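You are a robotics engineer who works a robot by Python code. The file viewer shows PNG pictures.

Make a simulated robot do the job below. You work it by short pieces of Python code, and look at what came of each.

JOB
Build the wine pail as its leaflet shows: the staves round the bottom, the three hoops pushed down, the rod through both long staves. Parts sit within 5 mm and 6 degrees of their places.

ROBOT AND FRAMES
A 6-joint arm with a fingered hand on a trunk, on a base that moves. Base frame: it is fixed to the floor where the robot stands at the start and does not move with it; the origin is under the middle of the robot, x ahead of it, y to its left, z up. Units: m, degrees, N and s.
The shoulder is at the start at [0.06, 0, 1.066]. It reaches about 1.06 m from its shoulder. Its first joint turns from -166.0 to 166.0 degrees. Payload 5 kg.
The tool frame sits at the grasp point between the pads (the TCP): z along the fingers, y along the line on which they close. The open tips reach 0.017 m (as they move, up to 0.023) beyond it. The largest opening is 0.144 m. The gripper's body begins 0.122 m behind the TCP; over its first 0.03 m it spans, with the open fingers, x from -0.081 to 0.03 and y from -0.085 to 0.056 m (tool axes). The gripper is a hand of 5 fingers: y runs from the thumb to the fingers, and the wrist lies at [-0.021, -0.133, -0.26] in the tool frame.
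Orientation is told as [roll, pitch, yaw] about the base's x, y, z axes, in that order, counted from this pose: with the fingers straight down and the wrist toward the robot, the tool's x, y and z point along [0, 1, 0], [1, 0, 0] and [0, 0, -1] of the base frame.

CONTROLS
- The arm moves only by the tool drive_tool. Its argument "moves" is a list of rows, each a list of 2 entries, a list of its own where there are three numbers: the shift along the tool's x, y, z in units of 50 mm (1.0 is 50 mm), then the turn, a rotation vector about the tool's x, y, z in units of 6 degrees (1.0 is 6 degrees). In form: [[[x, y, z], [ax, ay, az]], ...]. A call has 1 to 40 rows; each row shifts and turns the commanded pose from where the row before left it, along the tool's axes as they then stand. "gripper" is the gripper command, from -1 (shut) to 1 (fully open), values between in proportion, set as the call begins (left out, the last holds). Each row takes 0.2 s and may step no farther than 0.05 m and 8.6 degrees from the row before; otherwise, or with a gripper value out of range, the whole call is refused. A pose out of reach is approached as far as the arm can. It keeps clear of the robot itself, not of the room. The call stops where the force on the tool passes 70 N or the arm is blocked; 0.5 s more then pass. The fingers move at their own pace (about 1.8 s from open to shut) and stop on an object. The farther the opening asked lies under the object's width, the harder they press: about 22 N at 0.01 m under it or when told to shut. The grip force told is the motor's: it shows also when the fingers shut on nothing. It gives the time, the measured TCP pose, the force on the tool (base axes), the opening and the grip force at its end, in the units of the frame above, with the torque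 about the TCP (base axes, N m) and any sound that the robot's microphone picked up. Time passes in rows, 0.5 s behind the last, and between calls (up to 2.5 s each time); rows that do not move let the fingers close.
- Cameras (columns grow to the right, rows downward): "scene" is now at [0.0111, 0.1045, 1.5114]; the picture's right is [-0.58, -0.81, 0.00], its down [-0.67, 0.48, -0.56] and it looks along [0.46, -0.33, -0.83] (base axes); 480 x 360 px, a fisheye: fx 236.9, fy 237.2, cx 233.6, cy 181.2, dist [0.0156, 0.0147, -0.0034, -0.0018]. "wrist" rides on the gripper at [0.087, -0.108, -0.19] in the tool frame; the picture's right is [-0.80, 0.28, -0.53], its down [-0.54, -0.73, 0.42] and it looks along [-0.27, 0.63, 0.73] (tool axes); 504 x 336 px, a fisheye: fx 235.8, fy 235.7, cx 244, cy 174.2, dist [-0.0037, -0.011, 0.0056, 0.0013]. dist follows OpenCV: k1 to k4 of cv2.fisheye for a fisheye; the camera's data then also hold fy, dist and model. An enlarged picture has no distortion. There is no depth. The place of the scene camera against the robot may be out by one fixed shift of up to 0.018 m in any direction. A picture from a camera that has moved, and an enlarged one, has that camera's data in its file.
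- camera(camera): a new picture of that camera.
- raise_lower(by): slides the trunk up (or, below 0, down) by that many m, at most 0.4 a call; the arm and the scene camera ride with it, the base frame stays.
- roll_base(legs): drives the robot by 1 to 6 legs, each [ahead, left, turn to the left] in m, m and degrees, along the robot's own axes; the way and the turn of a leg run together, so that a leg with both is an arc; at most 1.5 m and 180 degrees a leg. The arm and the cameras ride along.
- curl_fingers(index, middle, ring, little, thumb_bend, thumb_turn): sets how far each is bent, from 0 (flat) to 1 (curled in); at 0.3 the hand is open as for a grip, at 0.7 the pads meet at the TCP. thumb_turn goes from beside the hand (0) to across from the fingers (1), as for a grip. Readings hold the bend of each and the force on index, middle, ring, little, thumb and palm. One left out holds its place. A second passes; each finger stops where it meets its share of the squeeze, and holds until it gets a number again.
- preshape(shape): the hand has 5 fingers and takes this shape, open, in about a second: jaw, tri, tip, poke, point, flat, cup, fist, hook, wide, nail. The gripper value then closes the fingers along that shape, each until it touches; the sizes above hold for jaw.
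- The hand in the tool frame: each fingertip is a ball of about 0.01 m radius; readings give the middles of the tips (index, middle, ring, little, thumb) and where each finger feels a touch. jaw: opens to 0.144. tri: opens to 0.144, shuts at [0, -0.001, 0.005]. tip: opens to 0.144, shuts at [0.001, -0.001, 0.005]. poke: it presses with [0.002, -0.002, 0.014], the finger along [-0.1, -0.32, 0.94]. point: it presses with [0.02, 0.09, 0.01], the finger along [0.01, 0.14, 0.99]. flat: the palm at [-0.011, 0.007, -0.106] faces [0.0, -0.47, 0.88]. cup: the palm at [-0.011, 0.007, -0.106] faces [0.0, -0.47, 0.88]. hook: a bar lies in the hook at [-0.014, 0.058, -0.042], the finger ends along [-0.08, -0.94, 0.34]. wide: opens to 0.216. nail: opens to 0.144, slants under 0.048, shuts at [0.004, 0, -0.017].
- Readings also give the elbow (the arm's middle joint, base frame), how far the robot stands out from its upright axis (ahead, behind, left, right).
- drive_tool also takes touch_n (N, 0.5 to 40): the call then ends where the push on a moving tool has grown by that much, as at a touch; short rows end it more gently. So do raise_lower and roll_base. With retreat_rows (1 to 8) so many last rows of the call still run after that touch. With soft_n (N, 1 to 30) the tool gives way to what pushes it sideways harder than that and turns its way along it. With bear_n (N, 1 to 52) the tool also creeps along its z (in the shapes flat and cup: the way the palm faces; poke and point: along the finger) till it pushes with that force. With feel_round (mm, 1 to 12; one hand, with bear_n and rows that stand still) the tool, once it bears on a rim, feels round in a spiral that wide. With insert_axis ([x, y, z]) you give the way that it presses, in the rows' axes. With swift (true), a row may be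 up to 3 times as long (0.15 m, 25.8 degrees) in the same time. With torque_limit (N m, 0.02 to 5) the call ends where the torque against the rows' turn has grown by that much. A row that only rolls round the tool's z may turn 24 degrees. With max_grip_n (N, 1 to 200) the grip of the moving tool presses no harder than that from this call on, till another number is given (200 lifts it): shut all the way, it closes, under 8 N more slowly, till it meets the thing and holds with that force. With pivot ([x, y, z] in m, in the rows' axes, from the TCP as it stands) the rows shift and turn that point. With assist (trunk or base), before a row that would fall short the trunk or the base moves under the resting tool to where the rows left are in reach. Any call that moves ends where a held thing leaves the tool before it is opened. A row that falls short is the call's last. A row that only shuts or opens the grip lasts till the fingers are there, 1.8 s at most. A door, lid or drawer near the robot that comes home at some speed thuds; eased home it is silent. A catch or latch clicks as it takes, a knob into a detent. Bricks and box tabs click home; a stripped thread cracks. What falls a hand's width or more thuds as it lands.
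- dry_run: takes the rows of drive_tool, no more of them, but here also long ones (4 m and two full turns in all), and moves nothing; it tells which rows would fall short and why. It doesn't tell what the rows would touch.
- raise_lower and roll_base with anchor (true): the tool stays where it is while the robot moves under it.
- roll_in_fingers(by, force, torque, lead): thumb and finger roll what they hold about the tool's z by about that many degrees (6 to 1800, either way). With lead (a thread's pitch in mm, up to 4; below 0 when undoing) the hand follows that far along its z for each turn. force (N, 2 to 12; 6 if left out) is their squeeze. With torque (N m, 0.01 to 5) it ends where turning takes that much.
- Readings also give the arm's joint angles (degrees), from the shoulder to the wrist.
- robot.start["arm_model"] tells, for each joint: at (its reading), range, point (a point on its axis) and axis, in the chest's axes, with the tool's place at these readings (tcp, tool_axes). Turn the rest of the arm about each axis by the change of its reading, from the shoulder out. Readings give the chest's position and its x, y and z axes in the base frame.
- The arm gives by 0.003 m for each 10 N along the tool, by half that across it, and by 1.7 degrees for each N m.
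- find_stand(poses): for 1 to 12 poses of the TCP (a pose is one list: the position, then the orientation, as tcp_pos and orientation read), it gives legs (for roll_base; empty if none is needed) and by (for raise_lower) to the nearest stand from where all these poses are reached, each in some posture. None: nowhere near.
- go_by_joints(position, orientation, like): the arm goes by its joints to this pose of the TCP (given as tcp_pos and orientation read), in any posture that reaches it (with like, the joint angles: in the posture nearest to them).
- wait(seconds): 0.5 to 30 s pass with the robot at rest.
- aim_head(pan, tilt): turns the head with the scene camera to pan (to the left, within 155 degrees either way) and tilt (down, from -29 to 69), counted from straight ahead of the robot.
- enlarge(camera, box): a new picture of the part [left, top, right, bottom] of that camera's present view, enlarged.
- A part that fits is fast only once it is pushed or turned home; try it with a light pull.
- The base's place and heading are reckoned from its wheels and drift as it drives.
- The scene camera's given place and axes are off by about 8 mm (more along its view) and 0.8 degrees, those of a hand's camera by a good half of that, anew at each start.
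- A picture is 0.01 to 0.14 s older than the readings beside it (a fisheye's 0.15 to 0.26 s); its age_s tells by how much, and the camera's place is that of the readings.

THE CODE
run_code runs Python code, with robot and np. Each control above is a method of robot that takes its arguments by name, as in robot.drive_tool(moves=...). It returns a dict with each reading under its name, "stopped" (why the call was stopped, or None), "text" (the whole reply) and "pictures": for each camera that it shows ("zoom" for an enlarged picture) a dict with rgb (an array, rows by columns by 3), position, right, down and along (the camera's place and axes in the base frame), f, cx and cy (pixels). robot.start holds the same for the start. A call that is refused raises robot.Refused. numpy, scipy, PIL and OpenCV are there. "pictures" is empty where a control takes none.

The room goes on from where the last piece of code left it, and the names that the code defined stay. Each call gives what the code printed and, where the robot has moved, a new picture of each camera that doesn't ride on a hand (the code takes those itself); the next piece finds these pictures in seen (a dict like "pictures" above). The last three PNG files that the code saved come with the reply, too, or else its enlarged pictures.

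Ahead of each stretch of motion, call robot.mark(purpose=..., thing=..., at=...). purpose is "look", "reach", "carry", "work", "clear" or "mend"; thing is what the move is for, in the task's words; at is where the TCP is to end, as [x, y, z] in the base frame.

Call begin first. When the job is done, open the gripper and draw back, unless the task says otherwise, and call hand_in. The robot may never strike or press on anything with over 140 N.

Request:
begin()

```text
The code runs in /workdir/runs/start0.
clock: 0.0
tcp_pos: [0.3791, -0.2537, 1.0922]
orientation: [0.0, 0.0, 0.0]
contact_force: [-0.1, -0.1, 0.4]
wrist_torque: [0.02, 0.01, -0.02]
gripper_width: 0.1436
finger_force: 0.1
shape: jaw
bend: [0.3, 0.3, 0.3, 0.3, 0.3, 0.97]
finger forces: [0.0, 0.1, 0.0, 0.1, 0.1, 0.0]
fingertips: [[0.0089, 0.0809, 0.005], [-0.0156, 0.082, 0.0063], [-0.0388, 0.0832, 0.0003], [-0.061, 0.0801, -0.026], [0.001, -0.0828, 0.0031]]
joint angles: [55.9, -18.7, 0.0, 122.8, 16.8, 68.8, -89.2]
elbow: [0.0174, 0.0626, 1.411]
trunk travel left (down, up): [-0.475, 0.115]
robot x, y, heading: [0.0032, 0.0062, 0.2]
stands out: [0.487, 0.319, 0.319, 0.342]
chest position: [0.0012, -0.0009, 1.0662]
chest axes: [[1.0, 0.0, -0.0001], [0.0, 1.0, 0.0001], [0.0001, -0.0001, 1.0]]
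head pan, tilt: [-35.8, 55.7]
at 0 s; pictures: scene
```

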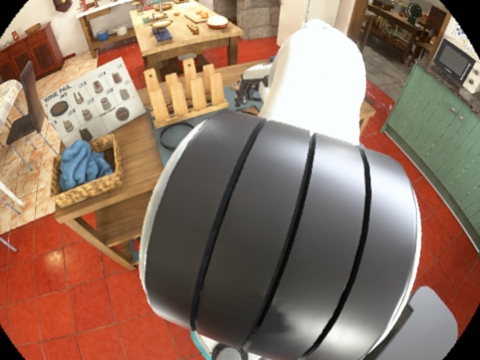

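```python
import json
from PIL import Image
print({k:v for k,v in robot.start.items() if k not in('pictures','text')})
p=robot.start['pictures']['scene']
print({k:v for k,v in p.items() if k!='rgb'})
r=robot.enlarge(camera='scene',box=[35,50,155,150])
Image.fromarray(r['pictures']['zoom']['rgb']).save('a.png')
print(r['text'])
r=robot.camera(camera='wrist')
Image.fromarray(r['pictures']['wrist']['rgb']).save('b.png')
print(r['text'])
r=robot.enlarge(camera='scene',box=[130,45,290,165])
Image.fromarray(r['pictures']['zoom']['rgb']).save('c.png')
```

```text
{'stopped': None, 'clock': 0.0, 'tcp_pos': [0.3791, -0.2537, 1.0922], 'orientation': [0.0, 0.0, 0.0], 'contact_force': [-0.1, -0.1, 0.4], 'wrist_torque': [0.02, 0.01, -0.02], 'gripper_width': 0.1436, 'finger_force': 0.1, 'shape': 'jaw', 'bend': [0.3, 0.3, 0.3, 0.3, 0.3, 0.97], 'finger forces': [0.0, 0.1, 0.0, 0.1, 0.1, 0.0], 'fingertips': [[0.0089, 0.0809, 0.005], [-0.0156, 0.082, 0.0063], [-0.0388, 0.0832, 0.0003], [-0.061, 0.0801, -0.026], [0.001, -0.0828, 0.0031]], 'joint angles': [55.9, -18.7, 0.0, 122.8, 16.8, 68.8, -89.2], 'elbow': [0.0174, 0.0626, 1.411], 'trunk travel left (down, up)': [-0.475, 0.115], 'robot x, y, heading': [0.0032, 0.0062, 0.2], 'stands out': [0.487, 0.319, 0.319, 0.342], 'chest position': [0.0012, -0.0009, 1.0662], 'chest axes': [[1.0, 0.0, -0.0001], [0.0, 1.0, 0.0001], [0.0001, -0.0001, 1.0]], 'head pan, tilt': [-35.8, 55.7], 'arm_model': {'at': [55.94, -18.72, 0.0, 122.79, 16.84, 68.82, -89.21], 'range': [[-164.0, 164.0], [-84.0, 118.0], [0.0, 0.0], [2.0, 147.0], [-164.0, 164.0], [-164.0, 164.0], [-172.0, 172.0]], 'point': [[0.0599, 0.0001, -0.1714], [0.0599, 0.0001, 0.0002], [0.0408, 0.0283, 0.1007], [0.0171, 0.0635, 0.3478], [0.0937, -0.0499, 0.3539], [0.2453, -0.2741, 0.2861], [0.2874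, -0.2741, 0.2302]], 'axis': [[0.0001, -0.0001, -1.0], [0.8284, 0.5601, 0.0], [0.0, 0.0, 0.0], [0.8284, 0.5601, 0.0], [0.5433, -0.8036, -0.243], [0.9925, 0.0118, 0.1218], [0.6019, -0.0001, -0.7986]], 'slides': [False, False, False, False, False, False, False], 'tcp': [0.3787, -0.2528, 0.0259], 'tool_axes': [[0.0, 1.0, 0.0], [1.0, 0.0, 0.0001], [0.0001, 0.0, -1.0]]}}
{'position': array([0.0111, 0.1045, 1.5114]), 'right': array([-0.5849, -0.8111,  0.    ]), 'down': array([-0.6699,  0.483 , -0.5638]), 'along': array([ 0.4574, -0.3298, -0.8259]), 'f': 236.9, 'cx': 233.6, 'cy': 181.2, 'fy': 237.2, 'dist': array([ 0.0156,  0.0147, -0.0034, -0.0018]), 'model': 'fisheye', 'age_s': 0.179}
2.25 times; it has an f, cx and cy of its own
taken
at 0 s; pictures: a.png, b.png, c.png
```

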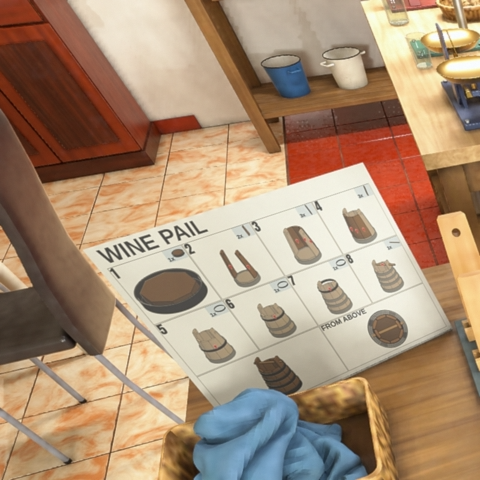

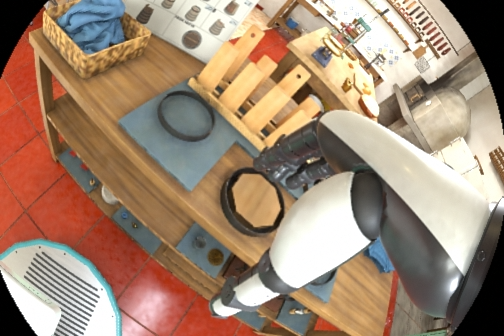

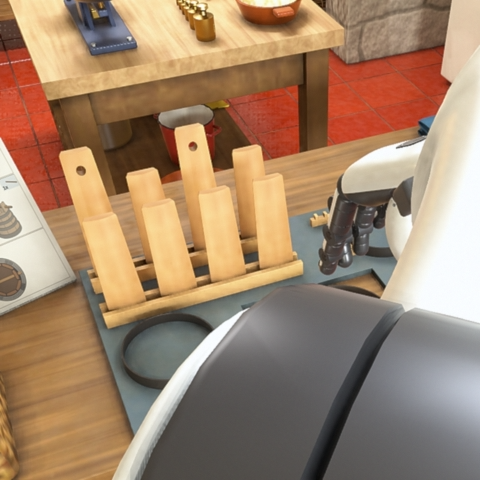

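```python
def zoom(cam,box,name=None):
    r=robot.enlarge(camera=cam,box=box)
    p=r['pictures']['zoom']
    if name: Image.fromarray(p['rgb']).save(name)
    return p
z1=zoom('scene',[48,80,98,130],'a.png')
z2=zoom('scene',[85,58,140,113],'b.png')
z3=zoom('scene',[65,95,125,150],'c.png')
print({k:v for k,v in z1.items() if k!='rgb'}, z1['rgb'].shape)
```

```text
{'position': array([0.0111, 0.1045, 1.5114]), 'right': array([-0.5849, -0.8111,  0.    ]), 'down': array([-0.6699,  0.483 , -0.5638]), 'along': array([ 0.4574, -0.3298, -0.8259]), 'f': 1189.0, 'cx': 1252.4, 'cy': 726.5, 'age_s': 0.179} (480, 480, 3)
at 0 s; pictures: a.png, b.png, c.png
```

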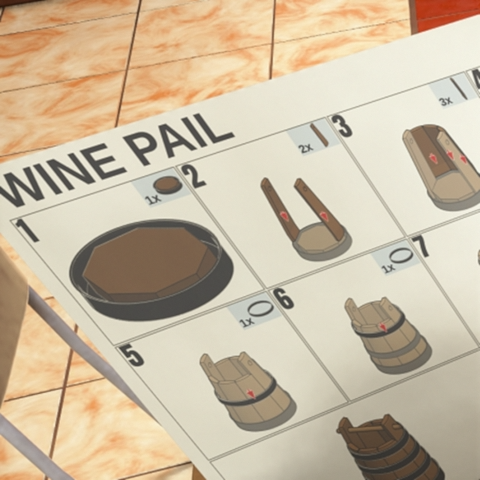

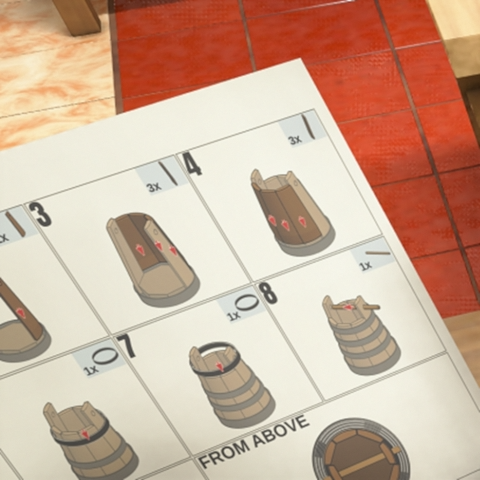

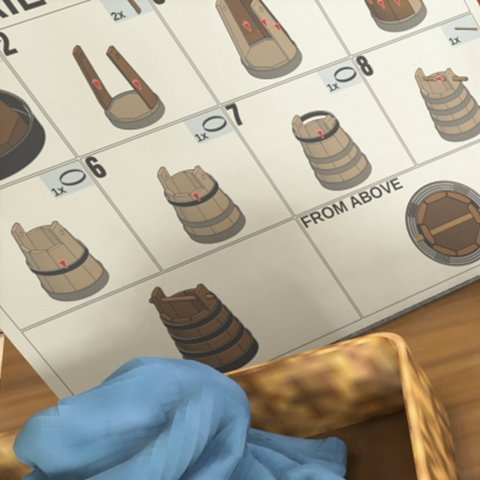

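```python
w0=robot.camera(camera='wrist')['pictures']['wrist']
print({k:v for k,v in w0.items() if k!='rgb'})
wz1=zoom('wrist',[205,150,305,250],'a.png')
wz2=zoom('wrist',[175,10,335,170],'b.png')
wz3=zoom('wrist',[115,0,245,90],'c.png')
```

```text
{'position': array([ 0.272 , -0.1671,  1.2814]), 'right': array([ 0.2832, -0.7965,  0.5343]), 'down': array([-0.7258, -0.5421, -0.4234]), 'along': array([ 0.6269, -0.2679, -0.7316]), 'f': 235.8, 'cx': 244.0, 'cy': 174.2, 'fy': 235.7, 'dist': array([-0.0037, -0.011 ,  0.0056,  0.0013]), 'model': 'fisheye', 'age_s': 0.163}
at 0 s; pictures: a.png, b.png, c.png
```

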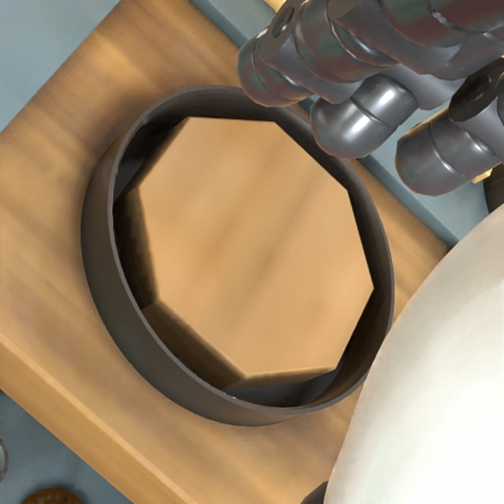

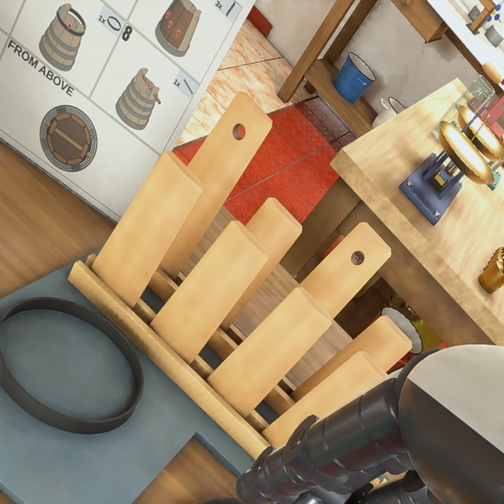

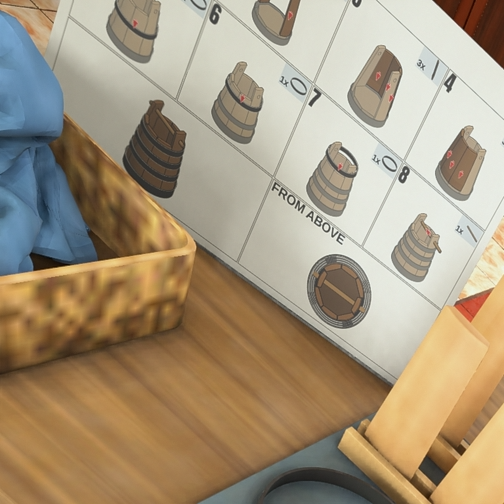

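```python
import cv2
from scipy.spatial.transform import Rotation as Rot
from scipy.optimize import least_squares
np.set_printoptions(precision=4,suppress=True,linewidth=150)
def Rcam(p):
    R=np.array([p['right'],p['down'],p['along']]).T
    U,_,Vt=np.linalg.svd(R); return U@Vt
def ray(p,u,v):
    fy=p.get('fy',p['f'])
    x=(u-p['cx'])/p['f']; y=(v-p['cy'])/fy
    if p.get('model')=='fisheye':
        td=np.hypot(x,y); k=p['dist']; th=td
        for _ in range(20):
            th=td/(1+k[0]*th**2+k[1]*th**4+k[2]*th**6+k[3]*th**8)
        s=np.sin(th)/max(td,1e-9); d=np.array([x*s,y*s,np.cos(th)])
    else:
        d=np.array([x,y,1.]); d/=np.linalg.norm(d)
    return np.array(p['position']),Rcam(p)@d
def proj(p,P):
    P=np.atleast_2d(P); c=(P-p['position'])@Rcam(p)
    fy=p.get('fy',p['f'])
    if p.get('model')=='fisheye':
        r=np.hypot(c[:,0],c[:,1]); th=np.arctan2(r,c[:,2]); k=p['dist']
        td=th*(1+k[0]*th**2+k[1]*th**4+k[2]*th**6+k[3]*th**8)
        x=c[:,0]/np.maximum(r,1e-9)*td; y=c[:,1]/np.maximum(r,1e-9)*td
    else:
        x=c[:,0]/c[:,2]; y=c[:,1]/c[:,2]
    return np.c_[x*p['f']+p['cx'],y*fy+p['cy']]
def onz(p,u,v,z):
    o,d=ray(p,u,v); return o+d*(z-o[2])/d[2]
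def tri(obs):
    A=np.zeros((3,3));b=np.zeros(3);rs=[]
    for p,u,v in obs:
        o,d=ray(p,u,v);M=np.eye(3)-np.outer(d,d);A+=M;b+=M@o;rs.append((o,M))
    X=np.linalg.solve(A,b)
    return X,[round(float(np.linalg.norm(M@(X-o))),4) for o,M in rs]
def show(p,name,scale=2,crop=None,pts=None,lines=None,grid=True):
    im=p['rgb'].copy(); x0=y0=0
    if crop: x0,y0,x1,y1=crop; im=im[y0:y1,x0:x1]
    im=cv2.resize(im,None,fx=scale,fy=scale,interpolation=cv2.INTER_CUBIC)
    T=lambda q:(int(round(((q[0]-x0+.5)*scale-.5)*16)),int(round(((q[1]-y0+.5)*scale-.5)*16)))
    if lines is not None:
        for L in lines:
            q=proj(p,L)
            for a,b in zip(q[:-1],q[1:]):
                if np.abs(np.r_[a,b]).max()<5000: cv2.line(im,T(a),T(b),(0,255,0),1,cv2.LINE_AA,4)
    if pts is not None:
        for q in proj(p,pts):
            if np.abs(q).max()<5000: cv2.circle(im,T(q),40,(255,0,0),1,cv2.LINE_AA,4)
    Image.fromarray(im).save(name)
s0=robot.camera(camera='scene')['pictures']['scene']
sz1=zoom('scene',[138,55,232,135]); show(sz1,'a.png')
show(wz2,'b.png')
wz4=zoom('wrist',[165,15,220,70]); show(wz4,'c.png',1.5)
print(sz1['rgb'].shape,wz2['rgb'].shape)
```

```text
(480, 480, 3) (504, 504, 3)
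at 0 s; pictures: a.png, b.png, c.png
```

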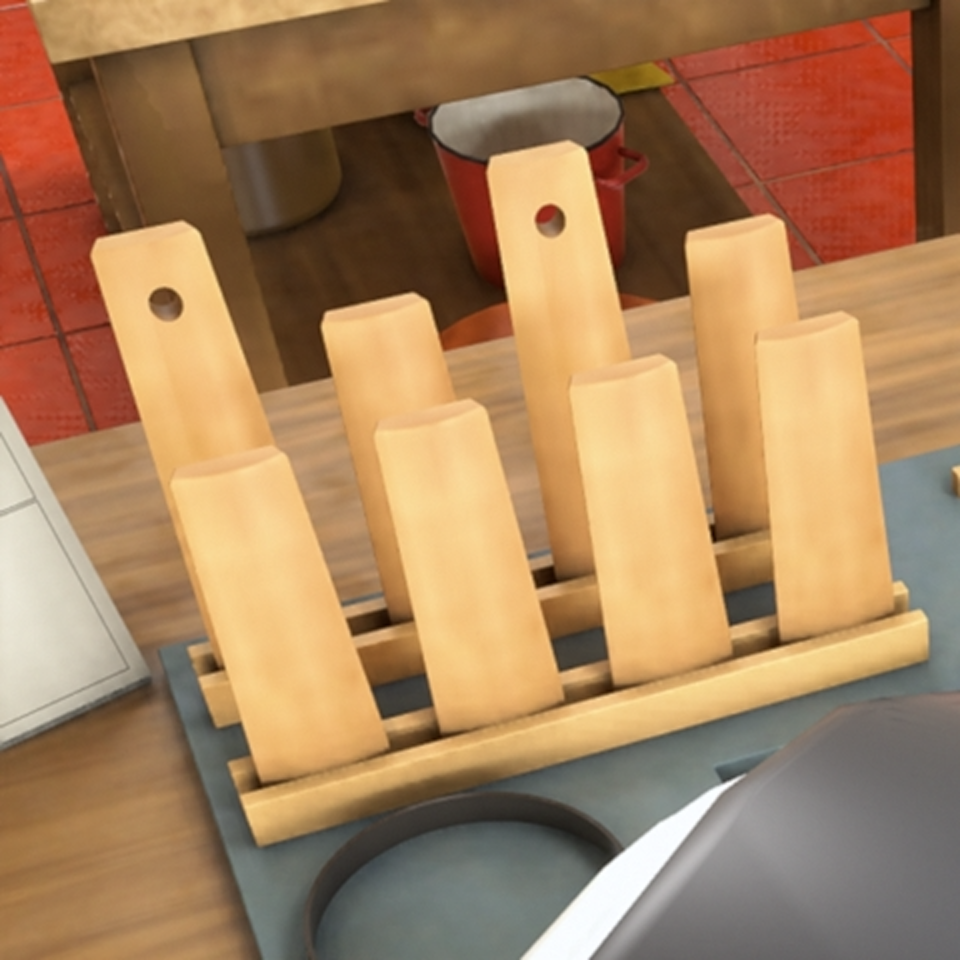

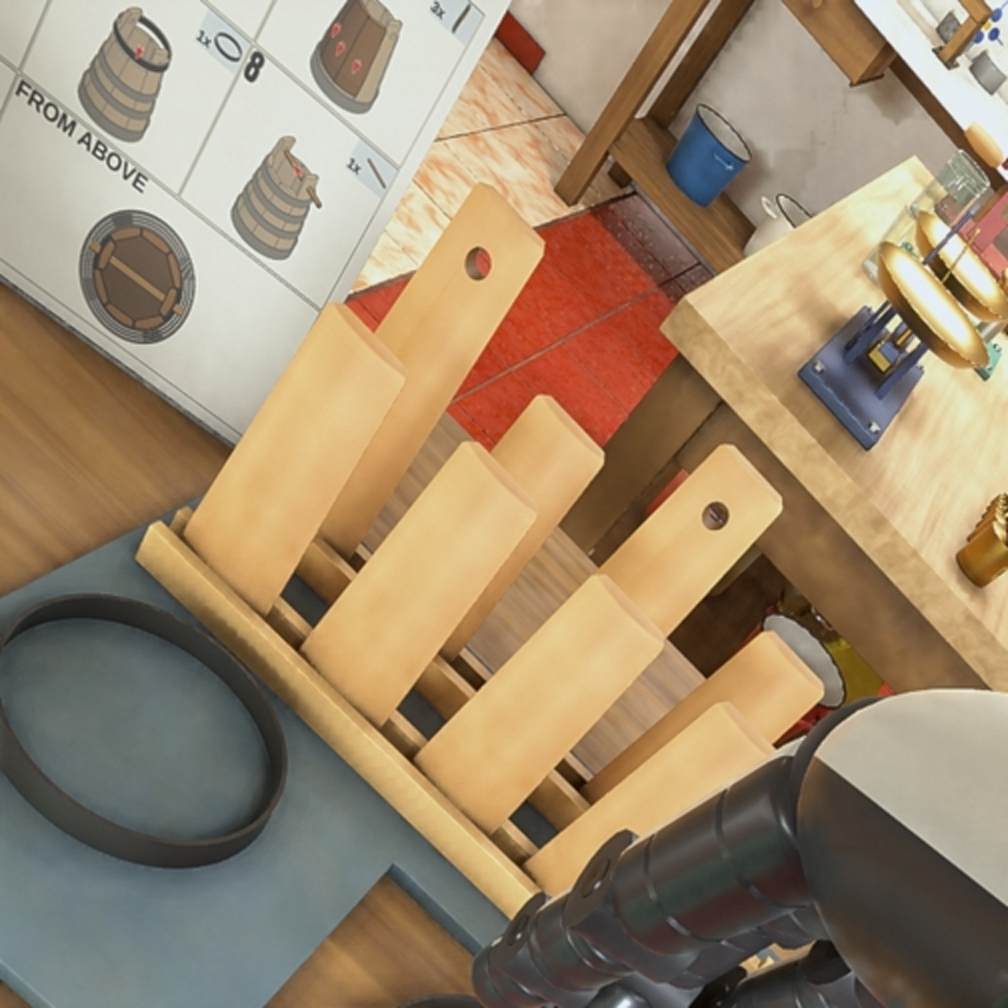

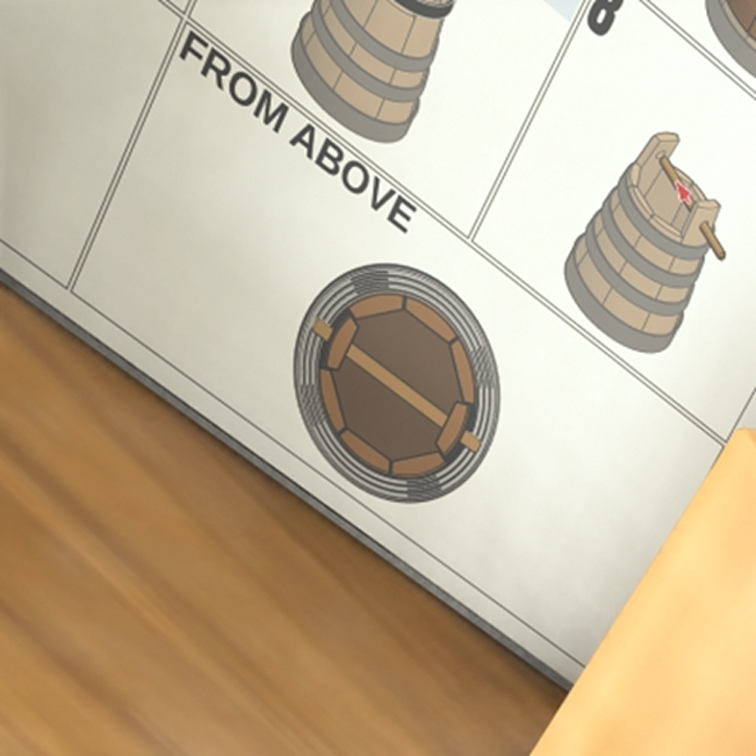

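```python
def U(u,v,s=2): return ((u+.5)/s-.5,(v+.5)/s-.5)
def T2(a,b,pa=None,pb=None,sa=2,sb=2):
    return tri([(pa or sz1,*U(*a,sa)),(pb or wz2,*U(*b,sb))])
for n,a,b in [('hole1',(165,303),(478,263)),('hole2',(550,220),(714,516)),
 ('rack front top L',(245,797),(136,553)),('rack front bot L',(260,845),(137,560)),
 ('F1 topL',(171,481),(333,304)),('F1 topR',(288,457),(406,377)),
 ('F2 topL',(375,430),(465,443)),('F2 topR',(487,408),(537,516)),
 ('F3 topL',(570,384),(594,575)),('F3 topR',(677,363),(665,642)),
 ('F4 topL',(755,341),(716,703)),
 ('B2 topL',(321,322),(536,397)),('B2 topR',(430,302),(604,458)),
 ('B4 topL',(686,240),(762,632)),('B4 topR',(783,222),(823,690)),
 ('F1 botL',(260,784),(184,537)),('F1 botR',(388,746),(266,615)),
 ('F2 botL',(441,735),(300,652)),('F2 botR',(564,702),(382,727)),
 ('F3 botL',(613,688),(414,762)),('F3 botR',(733,655),(489,835)),
 ('mat notch',(716,768),(391,864))]:
    print(n,*T2(a,b))
sz2=zoom('scene',[138,55,178,95]); show(sz2,'a.png')
wz5=zoom('wrist',[225,25,285,85]); show(wz5,'b.png')
wz6=zoom('wrist',[280,230,400,330]); show(wz6,'c.png')
```

```text
hole1 [ 0.9344 -0.1268  1.0236] [0.0087, 0.0087]
hole2 [ 0.8929 -0.2976  1.0257] [0.0097, 0.0097]
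rack front top L [ 0.8339 -0.0611  0.8334] [0.0046, 0.0046]
rack front bot L [ 0.8406 -0.0603  0.8114] [0.0055, 0.0055]
F1 topL [ 0.8577 -0.085   0.9938] [0.008, 0.008]
F1 topR [ 0.8397 -0.132   0.9979] [0.009, 0.009]
F2 topL [ 0.8414 -0.1727  0.9928] [0.0076, 0.0076]
F2 topR [ 0.826  -0.2203  0.9951] [0.0089, 0.0089]
F3 topL [ 0.8241 -0.2607  0.9924] [0.0085, 0.0085]
F3 topR [ 0.7996 -0.3039  1.001 ] [0.0104, 0.0104]
F4 topL [ 0.8056 -0.348   0.992 ] [0.0093, 0.0093]
B2 topL [ 0.9274 -0.1901  0.9962] [0.008, 0.008]
B2 topR [ 0.9005 -0.2348  1.0056] [0.0103, 0.0103]
B4 topL [ 0.8809 -0.3596  1.0021] [0.0095, 0.0095]
B4 topR [ 0.8433 -0.3928  1.017 ] [0.0107, 0.0107]
F1 botL [ 0.8585 -0.0745  0.8308] [0.0062, 0.0062]
F1 botR [ 0.846  -0.1375  0.8317] [0.0062, 0.0062]
F2 botL [ 0.8473 -0.1656  0.8241] [0.0062, 0.0062]
F2 botR [ 0.8409 -0.2314  0.8195] [0.0077, 0.0077]
F3 botL [ 0.8452 -0.2616  0.8103] [0.0068, 0.0068]
F3 botR [ 0.8314 -0.3268  0.8105] [0.0071, 0.0071]
mat notch [ 0.7848 -0.284   0.7855] [0.0053, 0.0053]
at 0 s; pictures: a.png, b.png, c.png
```

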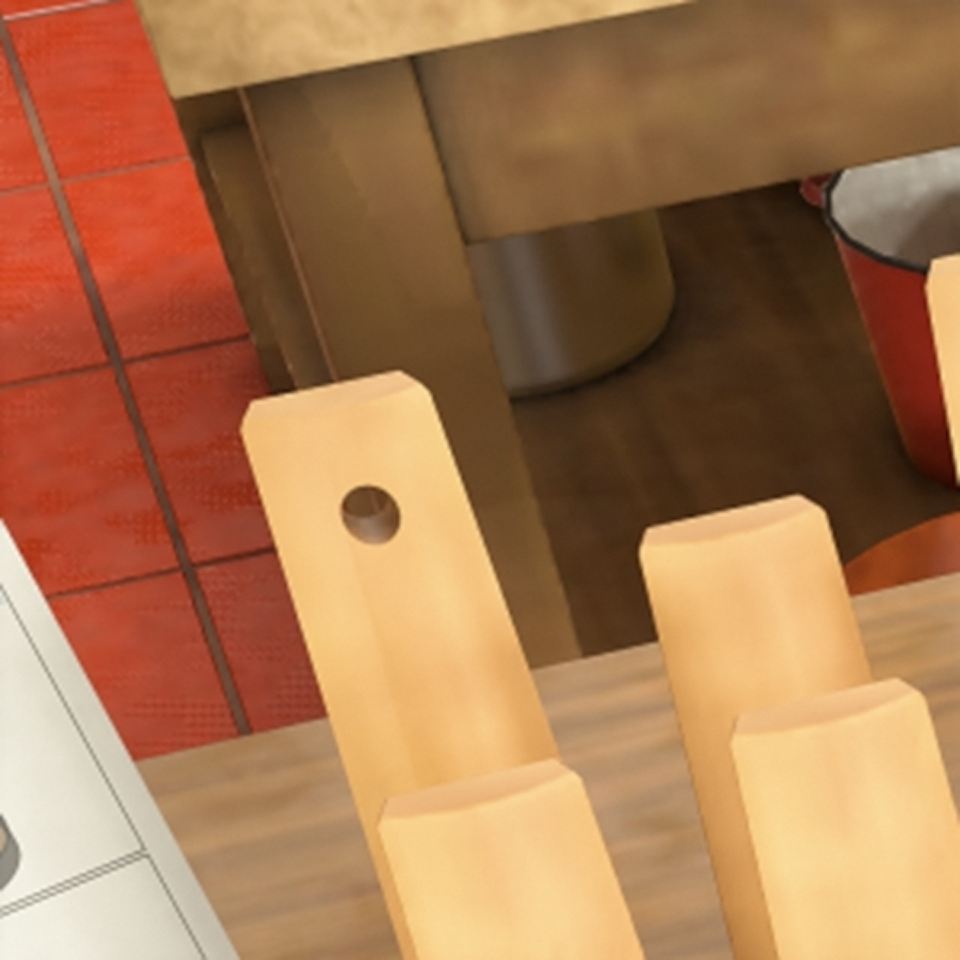

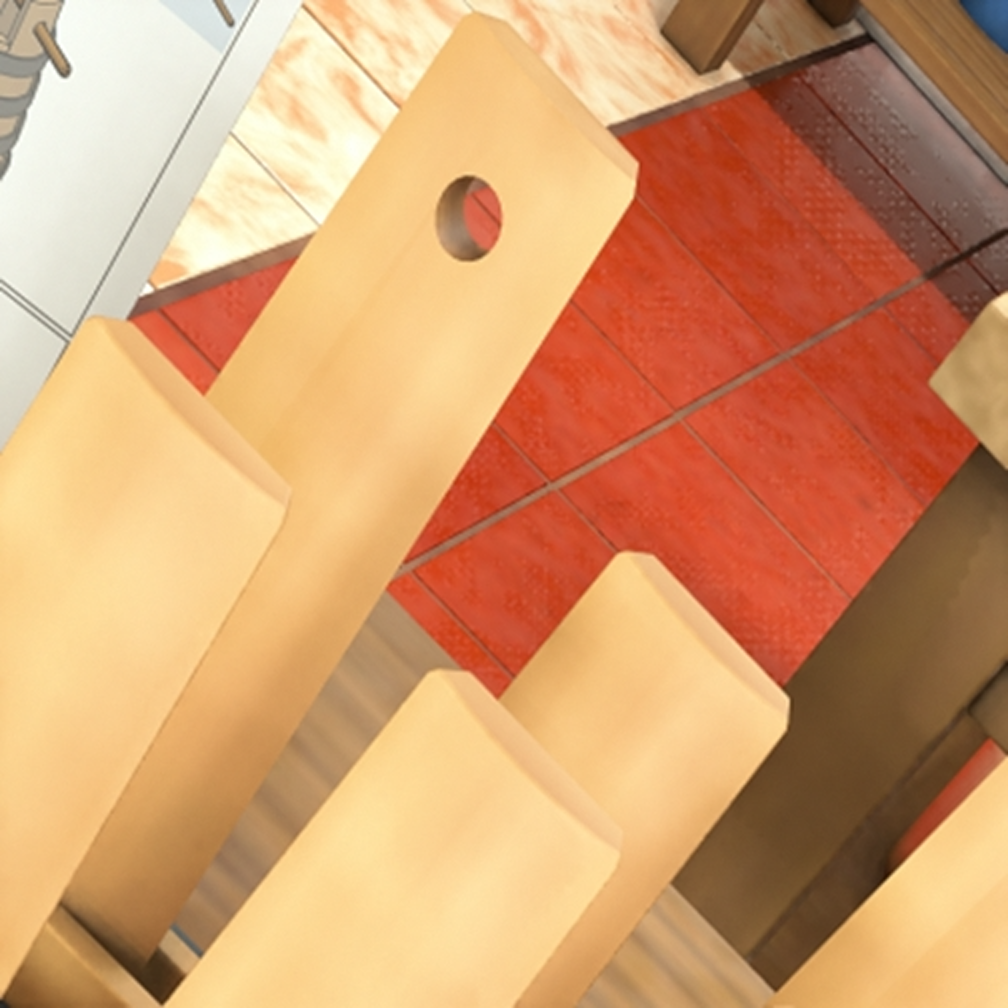

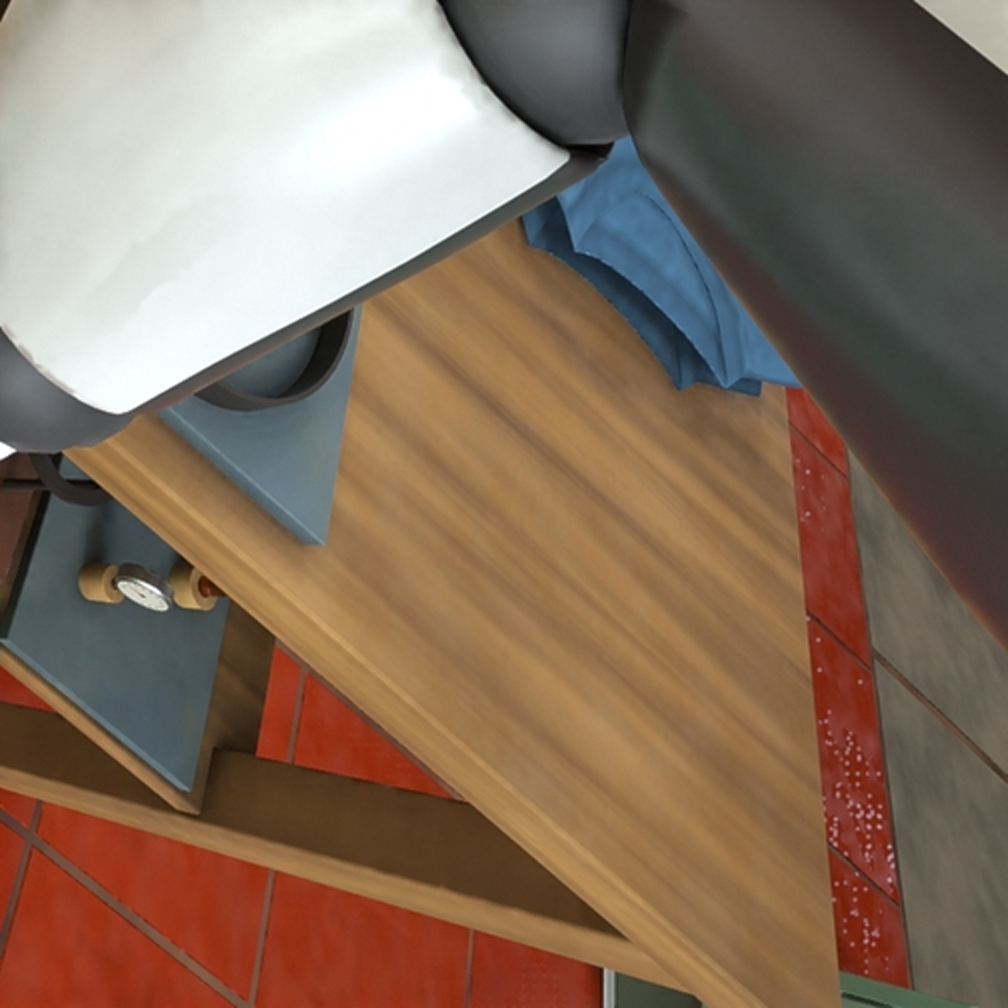

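```python
def topdown(p,z,xr,yr,res=0.0015,name=None,step=0.1):
    xs=np.arange(xr[1],xr[0],-res); ys=np.arange(yr[1],yr[0],-res)
    X,Y=np.meshgrid(xs,ys,indexing='ij')
    P=np.c_[X.ravel(),Y.ravel(),np.full(X.size,z)]
    q=proj(p,P).astype(np.float32)
    im=cv2.remap(p['rgb'],q[:,0].reshape(X.shape),q[:,1].reshape(X.shape),cv2.INTER_CUBIC)
    if step:
        for x in np.arange(np.ceil(xr[0]/step)*step,xr[1],step):
            r=int(round((xr[1]-x)/res)); cv2.line(im,(0,r),(im.shape[1],r),(0,255,0),1); cv2.putText(im,'%.2f'%x,(2,r-2),0,0.4,(255,255,0),1)
        for y in np.arange(np.ceil(yr[0]/step)*step,yr[1],step):
            c=int(round((yr[1]-y)/res)); cv2.line(im,(c,0),(c,im.shape[0]),(0,255,0),1); cv2.putText(im,'%.2f'%y,(c+2,12),0,0.4,(255,255,0),1)
    if name: Image.fromarray(im).save(name)
    return im
topdown(w0,0.79,(0.2,1.2),(-1.2,0.5),name='a.png')
topdown(s0,0.79,(0.2,1.2),(-1.2,0.5),name='b.png');
```

```text
at 0 s; pictures: a.png, b.png
```

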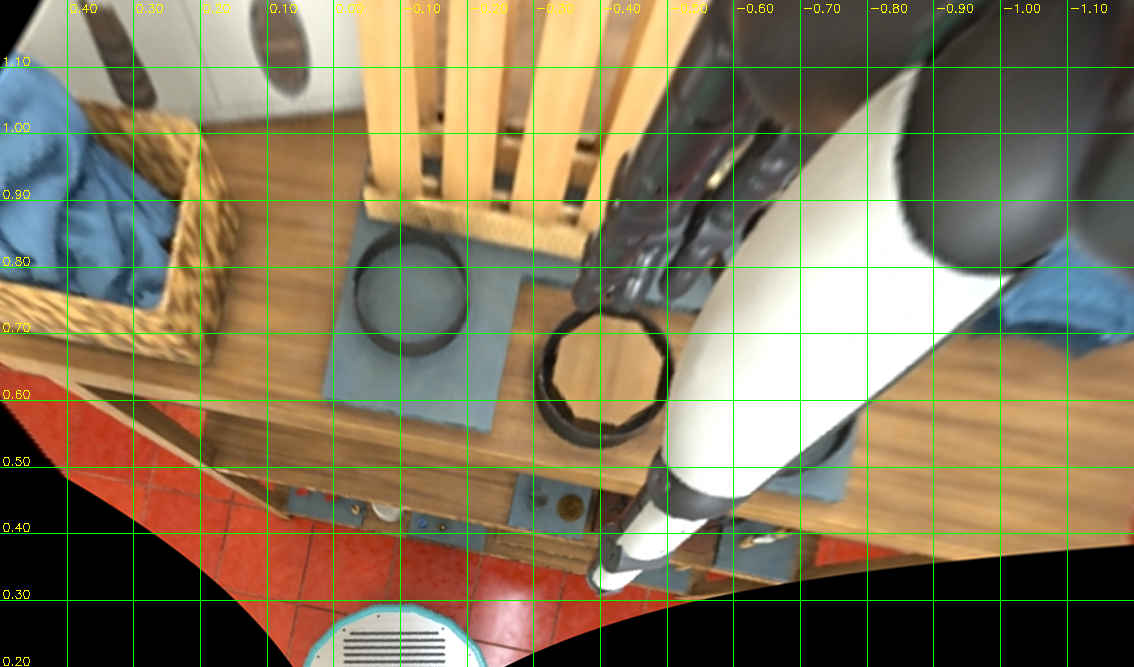

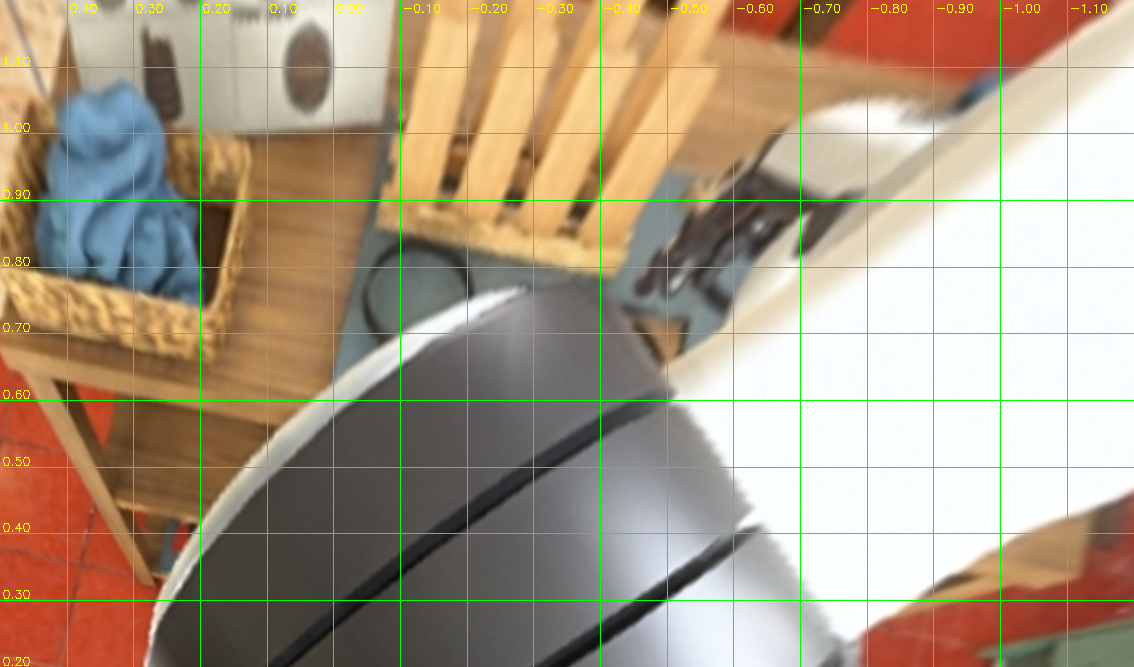

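```python
AM=robot.start['arm_model']
R0=np.array([[0,1,0],[1,0,0],[0,0,-1.]]).T
def ori2R(o): return Rot.from_euler('xyz',o,degrees=True).as_matrix()@R0
def R2ori(R): return Rot.from_matrix(R@R0.T).as_euler('xyz',degrees=True)
JI=[0,1,3,4,5,6]
_at=np.array(AM['at']);_pt=np.array(AM['point']);_ax=np.array(AM['axis']);_rg=np.array(AM['range'])
def fk(q,full=False):
    R=np.eye(3);t=np.zeros(3);pts=[]
    for i in JI:
        a=_ax[i]/np.linalg.norm(_ax[i])
        Ri=Rot.from_rotvec(a*np.radians(q[i]-_at[i])).as_matrix()
        pts.append(R@_pt[i]+t)
        t=t+R@(_pt[i]-Ri@_pt[i]);R=R@Ri
    p=R@np.array(AM['tcp'])+t;Rt=R@np.array(AM['tool_axes']).T
    return (p,Rt,pts) if full else (p,Rt)
def ik(p,R,q0):
    def f(x):
        q=np.zeros(7);q[JI]=x;pp,RR=fk(q)
        return np.r_[pp-p,0.3*Rot.from_matrix(RR@R.T).as_rotvec()]
    x0=np.clip(np.array(q0,float)[JI],_rg[JI,0]+1e-3,_rg[JI,1]-1e-3)
    s=least_squares(f,x0,bounds=(_rg[JI,0],_rg[JI,1]),x_scale=50,max_nfev=40)
    q=np.zeros(7);q[JI]=s.x;return q,np.linalg.norm(s.fun)
def Rz(a): return Rot.from_euler('z',a,degrees=True).as_matrix()
def ikw(p,R,q0,st):  # st: x,y,heading,chest z
    Rb=Rz(st[2]);return ik(Rb.T@(np.array(p)-[st[0],st[1],st[3]]),Rb.T@R,q0)
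C=np.array([0.635,-0.41])
n=np.array([np.cos(np.radians(-11)),np.sin(np.radians(-11))]);l=np.array([-n[1],n[0]])
for (u,v,h) in [(0.17,-0.2,1.18),(0.17,-0.2,1.066)]:
    b=u*n+v*l;st=(b[0],b[1],-11,h);print('stand',st)
    for sg in (1,-1):
        q=_at.copy()
        for d in range(0,226,15):
            yaw=-11+sg*d
            pos=np.r_[C-0.06*np.array([np.cos(np.radians(yaw)),np.sin(np.radians(yaw))]),0.99]
            q,e=ikw(pos,ori2R([0,0,yaw]),q,st)
            if d%45==0: print(sg*d,np.round(q),round(e,4))
```

```text
stand (np.float64(0.12871482211079394), np.float64(-0.22876296590354545), -11, 1.18)
0 [ 20.  -6.   0. 146.  63.  15. -86.] 0.0
45 [  34.   11.    0.  125.   36.   57. -131.] 0.0
90 [  29.   30.    0.   97.    6.   90. -161.] 0.0
135 [  13.   37.    0.   85.  -17.   99. -172.] 0.0832
180 [  -6.   31.    0.  101.  -35.   80. -172.] 0.1803
225 [ -17.   24.    0.  127.  -65.   57. -172.] 0.2088
0 [ 20.  -6.   0. 146.  63.  15. -86.] 0.0
-45 [ -7.  -2.   0. 142. -73.  37.  95.] 0.0
-90 [-14.  17.   0. 117. -62.  75. 108.] 0.0
-135 [ -7.  35.   0.  89. -55. 105. 116.] 0.0
-180 [  5.  46.   0.  70. -47. 125. 131.] 0.0
-225 [ 18.  44.   0.  74. -24. 118. 164.] 0.0
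stand (np.float64(0.12871482211079394), np.float64(-0.22876296590354545), -11, 1.066)
0 [ 20. -20.   0. 138.  17.  33. -48.] 0.0
45 [  34.    1.    0.  119.   23.   71. -120.] 0.0
90 [  29.   23.    0.   91.   -2.  106. -160.] 0.0
135 [  12.   28.    0.   82.  -21.  110. -172.] 0.1009
180 [  -8.   21.    0.  101.  -38.   90. -172.] 0.2102
225 [ -21.   13.    0.  129.  -66.   65. -172.] 0.2546
0 [ 20. -20.   0. 138.  17.  33. -48.] 0.0
-45 [ -7. -15.   0. 135. -56.  52.  66.] 0.0
-90 [-14.   7.   0. 111. -64.  90.  92.] 0.0
-135 [ -7.  28.   0.  83. -65. 123. 102.] 0.0
-180 [  5.  41.   0.  63. -64. 149. 114.] 0.0
-225 [ 18.  38.   0.  67. -36. 138. 155.] 0.0
at 0 s; pictures: none, as the robot has not moved
```

```python
wz7=zoom('wrist',[215,160,293,240]); show(wz7,'a.png')
V=[(188,117),(274,122),(346,189),(374,288),(335,367),(246,377),(158,301),(136,190)]
for z in (0.81,0.83):
    P=np.array([onz(wz1,u,v,z) for u,v in V]);c=P.mean(0)
    print(c,np.linalg.norm(P-c,axis=1),np.degrees(np.arctan2((P-c)[:,1],(P-c)[:,0])))
sz3=zoom('scene',[215,80,275,140]); show(sz3,'b.png')
lz=zoom('scene',[52,95,78,121]); show(lz,'c.png')
```

```text
[ 0.6291 -0.4029  0.81  ] [0.0811 0.0816 0.0822 0.0821 0.0805 0.0811 0.0825 0.0814] [  56.1373   10.6035  -33.2503  -78.3076 -123.9212 -169.0754  146.3522  102.45  ]
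[ 0.6139 -0.3929  0.83  ] [0.0777 0.0782 0.0787 0.0786 0.0771 0.0777 0.079  0.078 ] [  56.1373   10.6035  -33.2503  -78.3076 -123.9212 -169.0754  146.3522  102.45  ]
at 0 s; pictures: a.png, b.png, c.png
```

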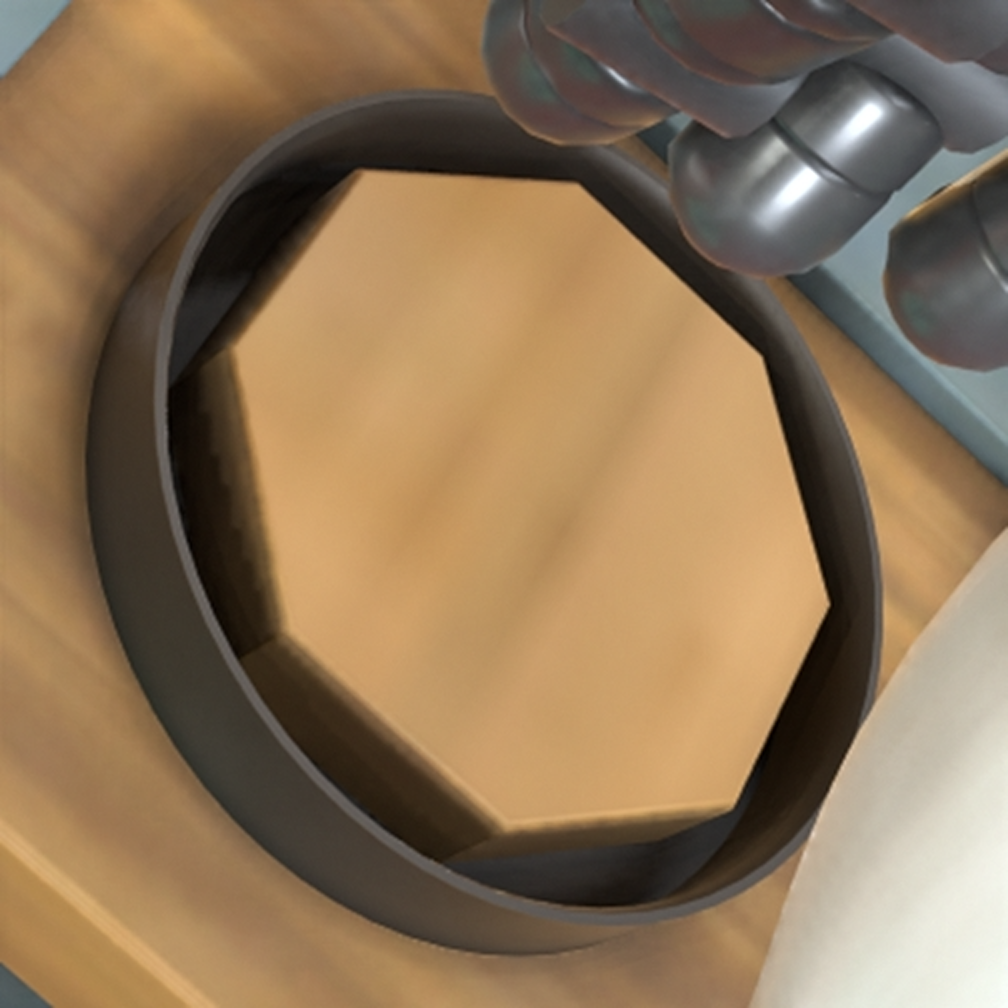

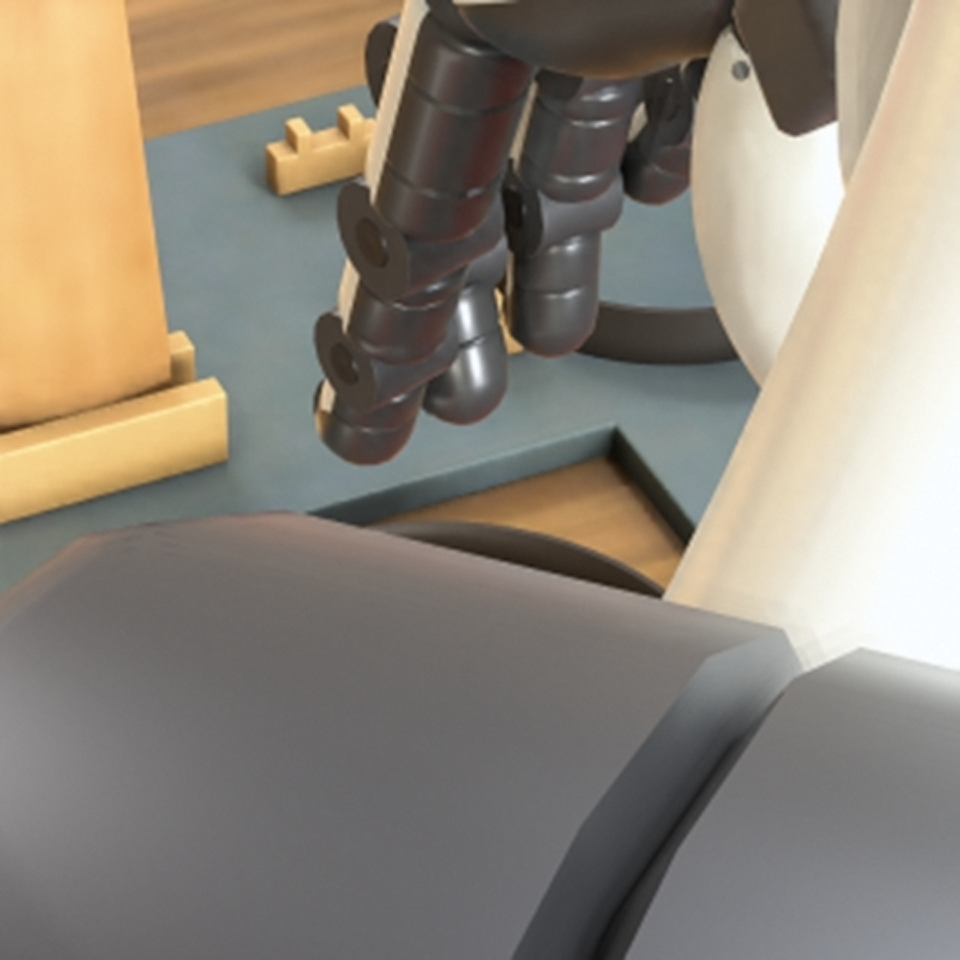

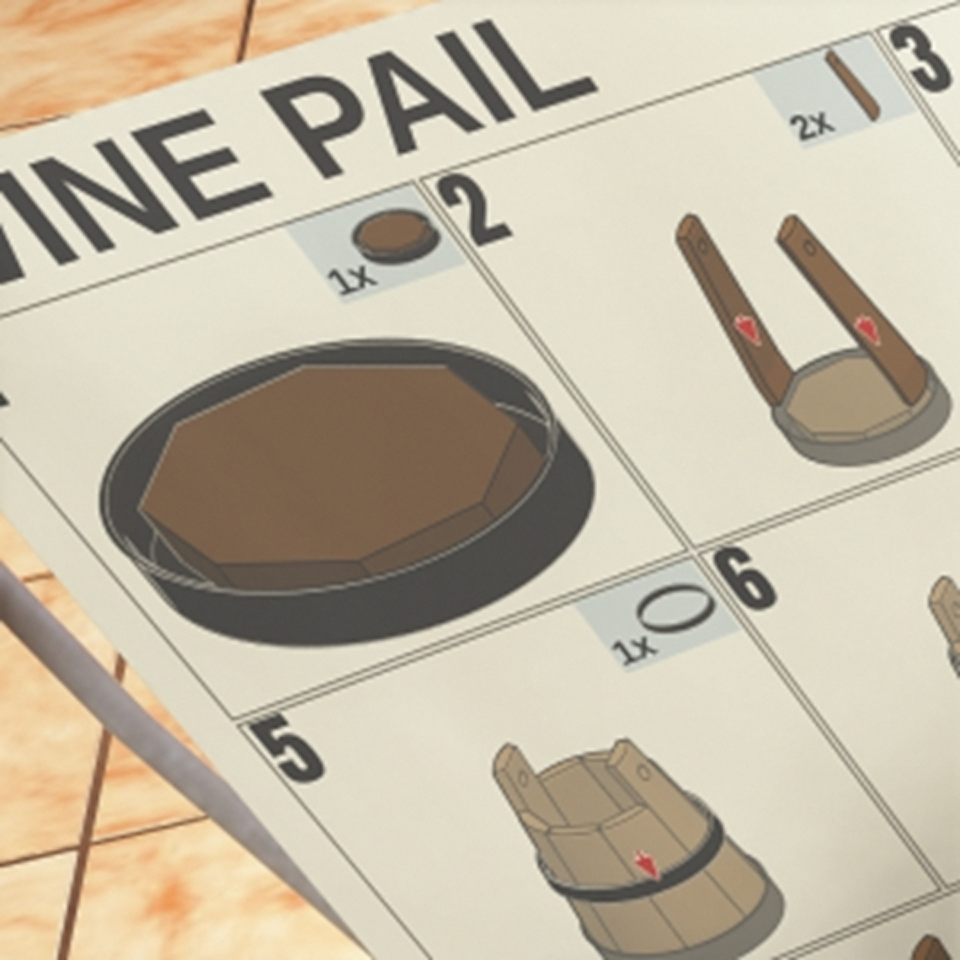

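```python
def uv(u,v,z): return np.r_[u*n+v*l,z]
Cu,Cv=0.69,-0.275
def test(u,v,h,hd=-11):
    b=u*n+v*l;st=(b[0],b[1],hd,h);out=[]
    q0,e=ikw(uv(0.8,-0.1,1.1),ori2R([0,0,-11]),_at,st)
    for nm,p,yw in [('B1',uv(.94,.05,1.11),0),('B4',uv(.94,-.21,1.06),0),('F4',uv(.86,-.21,.98),0),('H1',uv(.70,.04,.81),0),('H2',uv(.6,-.55,.81),0),('H3',uv(.75,-.48,.81),0),('rod',uv(.85,-.38,.82),-90)]:
        q,e=ikw(p,ori2R([0,0,-11+yw]),q0,st);out.append((nm,np.round(q[JI]),round(e,3)))
    for z in (0.98,1.1):
      for sg,mx in ((1,90),(-1,225)):
        q=q0.copy()
        for d in range(0,mx+1,15):
            yaw=sg*d;c=np.radians(yaw)
            q,e=ikw(uv(Cu-0.07*np.cos(c),Cv-0.07*np.sin(c),z),ori2R([0,0,yaw-11]),q,st)
            if yaw in(0,90,-180,-225) and not(sg==-1 and d==0): out.append(((yaw,z),np.round(q[JI]),round(e,3)))
    return out
for a in [(0.15,-0.22,1.066),(0.15,-0.22,1.12),(0.15,-0.28,1.10)]:
    print(a)
    for o in test(*a): print('  ',*o)
```

```text
(0.15, -0.22, 1.066)
   B1 [-23.  35.  55. -34.  66.  10.] 0.0
   B4 [  1.  25.  77. -11.  47. -14.] 0.0
   F4 [  1.  16. 102.  -6.  29. -10.] 0.0
   H1 [-34.  21. 124. -87.  23. 103.] 0.0
   H2 [  54.   21.  123.   61.   36. -124.] 0.0
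   H3 [  35.   28.  112.   62.   25. -103.] 0.0
   rod [  2.  43.  84. -63.  70.  94.] 0.0
   (0, 0.98) [ 15. -21. 141.  14.  30. -40.] 0.0
   (90, 0.98) [  27.   23.   92.    0.  103. -158.] 0.0
   (-180, 0.98) [  3.  44.  58. -65. 152. 113.] 0.0
   (-225, 0.98) [ 16.  40.  65. -34. 137. 158.] 0.0
   (0, 1.1) [ 15. -27. 128.  -0.  51. -36.] 0.0
   (90, 1.1) [  27.   19.   80.   -9.  122. -159.] 0.0
   (-180, 1.1) [  3.  34.  59. -77. 164. 102.] 0.038
   (-225, 1.1) [ 16.  36.  56. -55. 164. 140.] 0.014
(0.15, -0.22, 1.12)
   B1 [-23.  35.  63. -33.  57.  15.] 0.0
   B4 [  1.  27.  82.  -9.  39. -12.] 0.0
   F4 [  1.  20. 105.  -3.  21.  -9.] 0.0
   H1 [ -34.   28.  124. -107.   23.  124.] 0.0
   H2 [ 54.  29. 123. -90. -34.  61.] 0.0
   H3 [  35.   35.  111.   78.   23. -119.] 0.0
   rod [  2.  48.  84. -64.  66.  99.] 0.0
   (0, 0.98) [ 15. -15. 145.  28.  20. -49.] 0.0
   (90, 0.98) [  27.   27.   95.    4.   96. -158.] 0.0
   (-180, 0.98) [  3.  46.  62. -55. 138. 124.] 0.0
   (-225, 0.98) [ 16.  43.  69. -28. 127. 162.] 0.0
   (0, 1.1) [ 15. -25. 134.   5.  42. -36.] 0.0
   (90, 1.1) [  27.   20.   86.   -5.  113. -158.] 0.0
   (-180, 1.1) [  3.  40.  57. -76. 164. 102.] 0.015
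   (-225, 1.1) [ 16.  39.  58. -47. 155. 146.] 0.0
(0.15, -0.28, 1.1)
   B1 [-27.  41.  51. -37.  66.  16.] 0.0
   B4 [ -5.  27.  80. -16.  43.  -4.] 0.0
   F4 [ -5.  19. 103. -15.  25.   6.] 0.0
   H1 [-40.  29. 117. -88.  27. 108.] 0.0
   H2 [ 49.  21. 131. -84. -31.  58.] 0.0
   H3 [ 29.  29. 118. -85. -19.  71.] 0.0
   rod [ -3.  46.  84. -63.  71. 100.] 0.0
   (0, 0.98) [  3. -19. 145.   2.  20. -14.] 0.0
   (90, 0.98) [  22.   22.   99.    7.   93. -153.] 0.0
   (-180, 0.98) [ -2.  45.  61. -55. 143. 126.] 0.0
   (-225, 0.98) [ 11.  39.  72. -24. 125. 168.] 0.0
   (0, 1.1) [  3. -27. 133.  -8.  44. -17.] 0.0
   (90, 1.1) [  22.   16.   90.   -1.  110. -152.] 0.0
   (-180, 1.1) [ -2.  37.  58. -73. 164. 108.] 0.023
   (-225, 1.1) [ 11.  36.  60. -42. 152. 154.] 0.0
at 0 s; pictures: none, as the robot has not moved
```

```python
topdown(s0,0.0,(-0.6,1.0),(-1.4,0.6),res=0.003,name='a.png',step=0.2)
topdown(w0,0.0,(-0.6,1.0),(-1.4,0.6),res=0.003,name='b.png',step=0.2);
import inspect
print([m for m in dir(robot) if not m.startswith('_')])
```

```text
['Refused', 'start']
at 0 s; pictures: a.png, b.png
```

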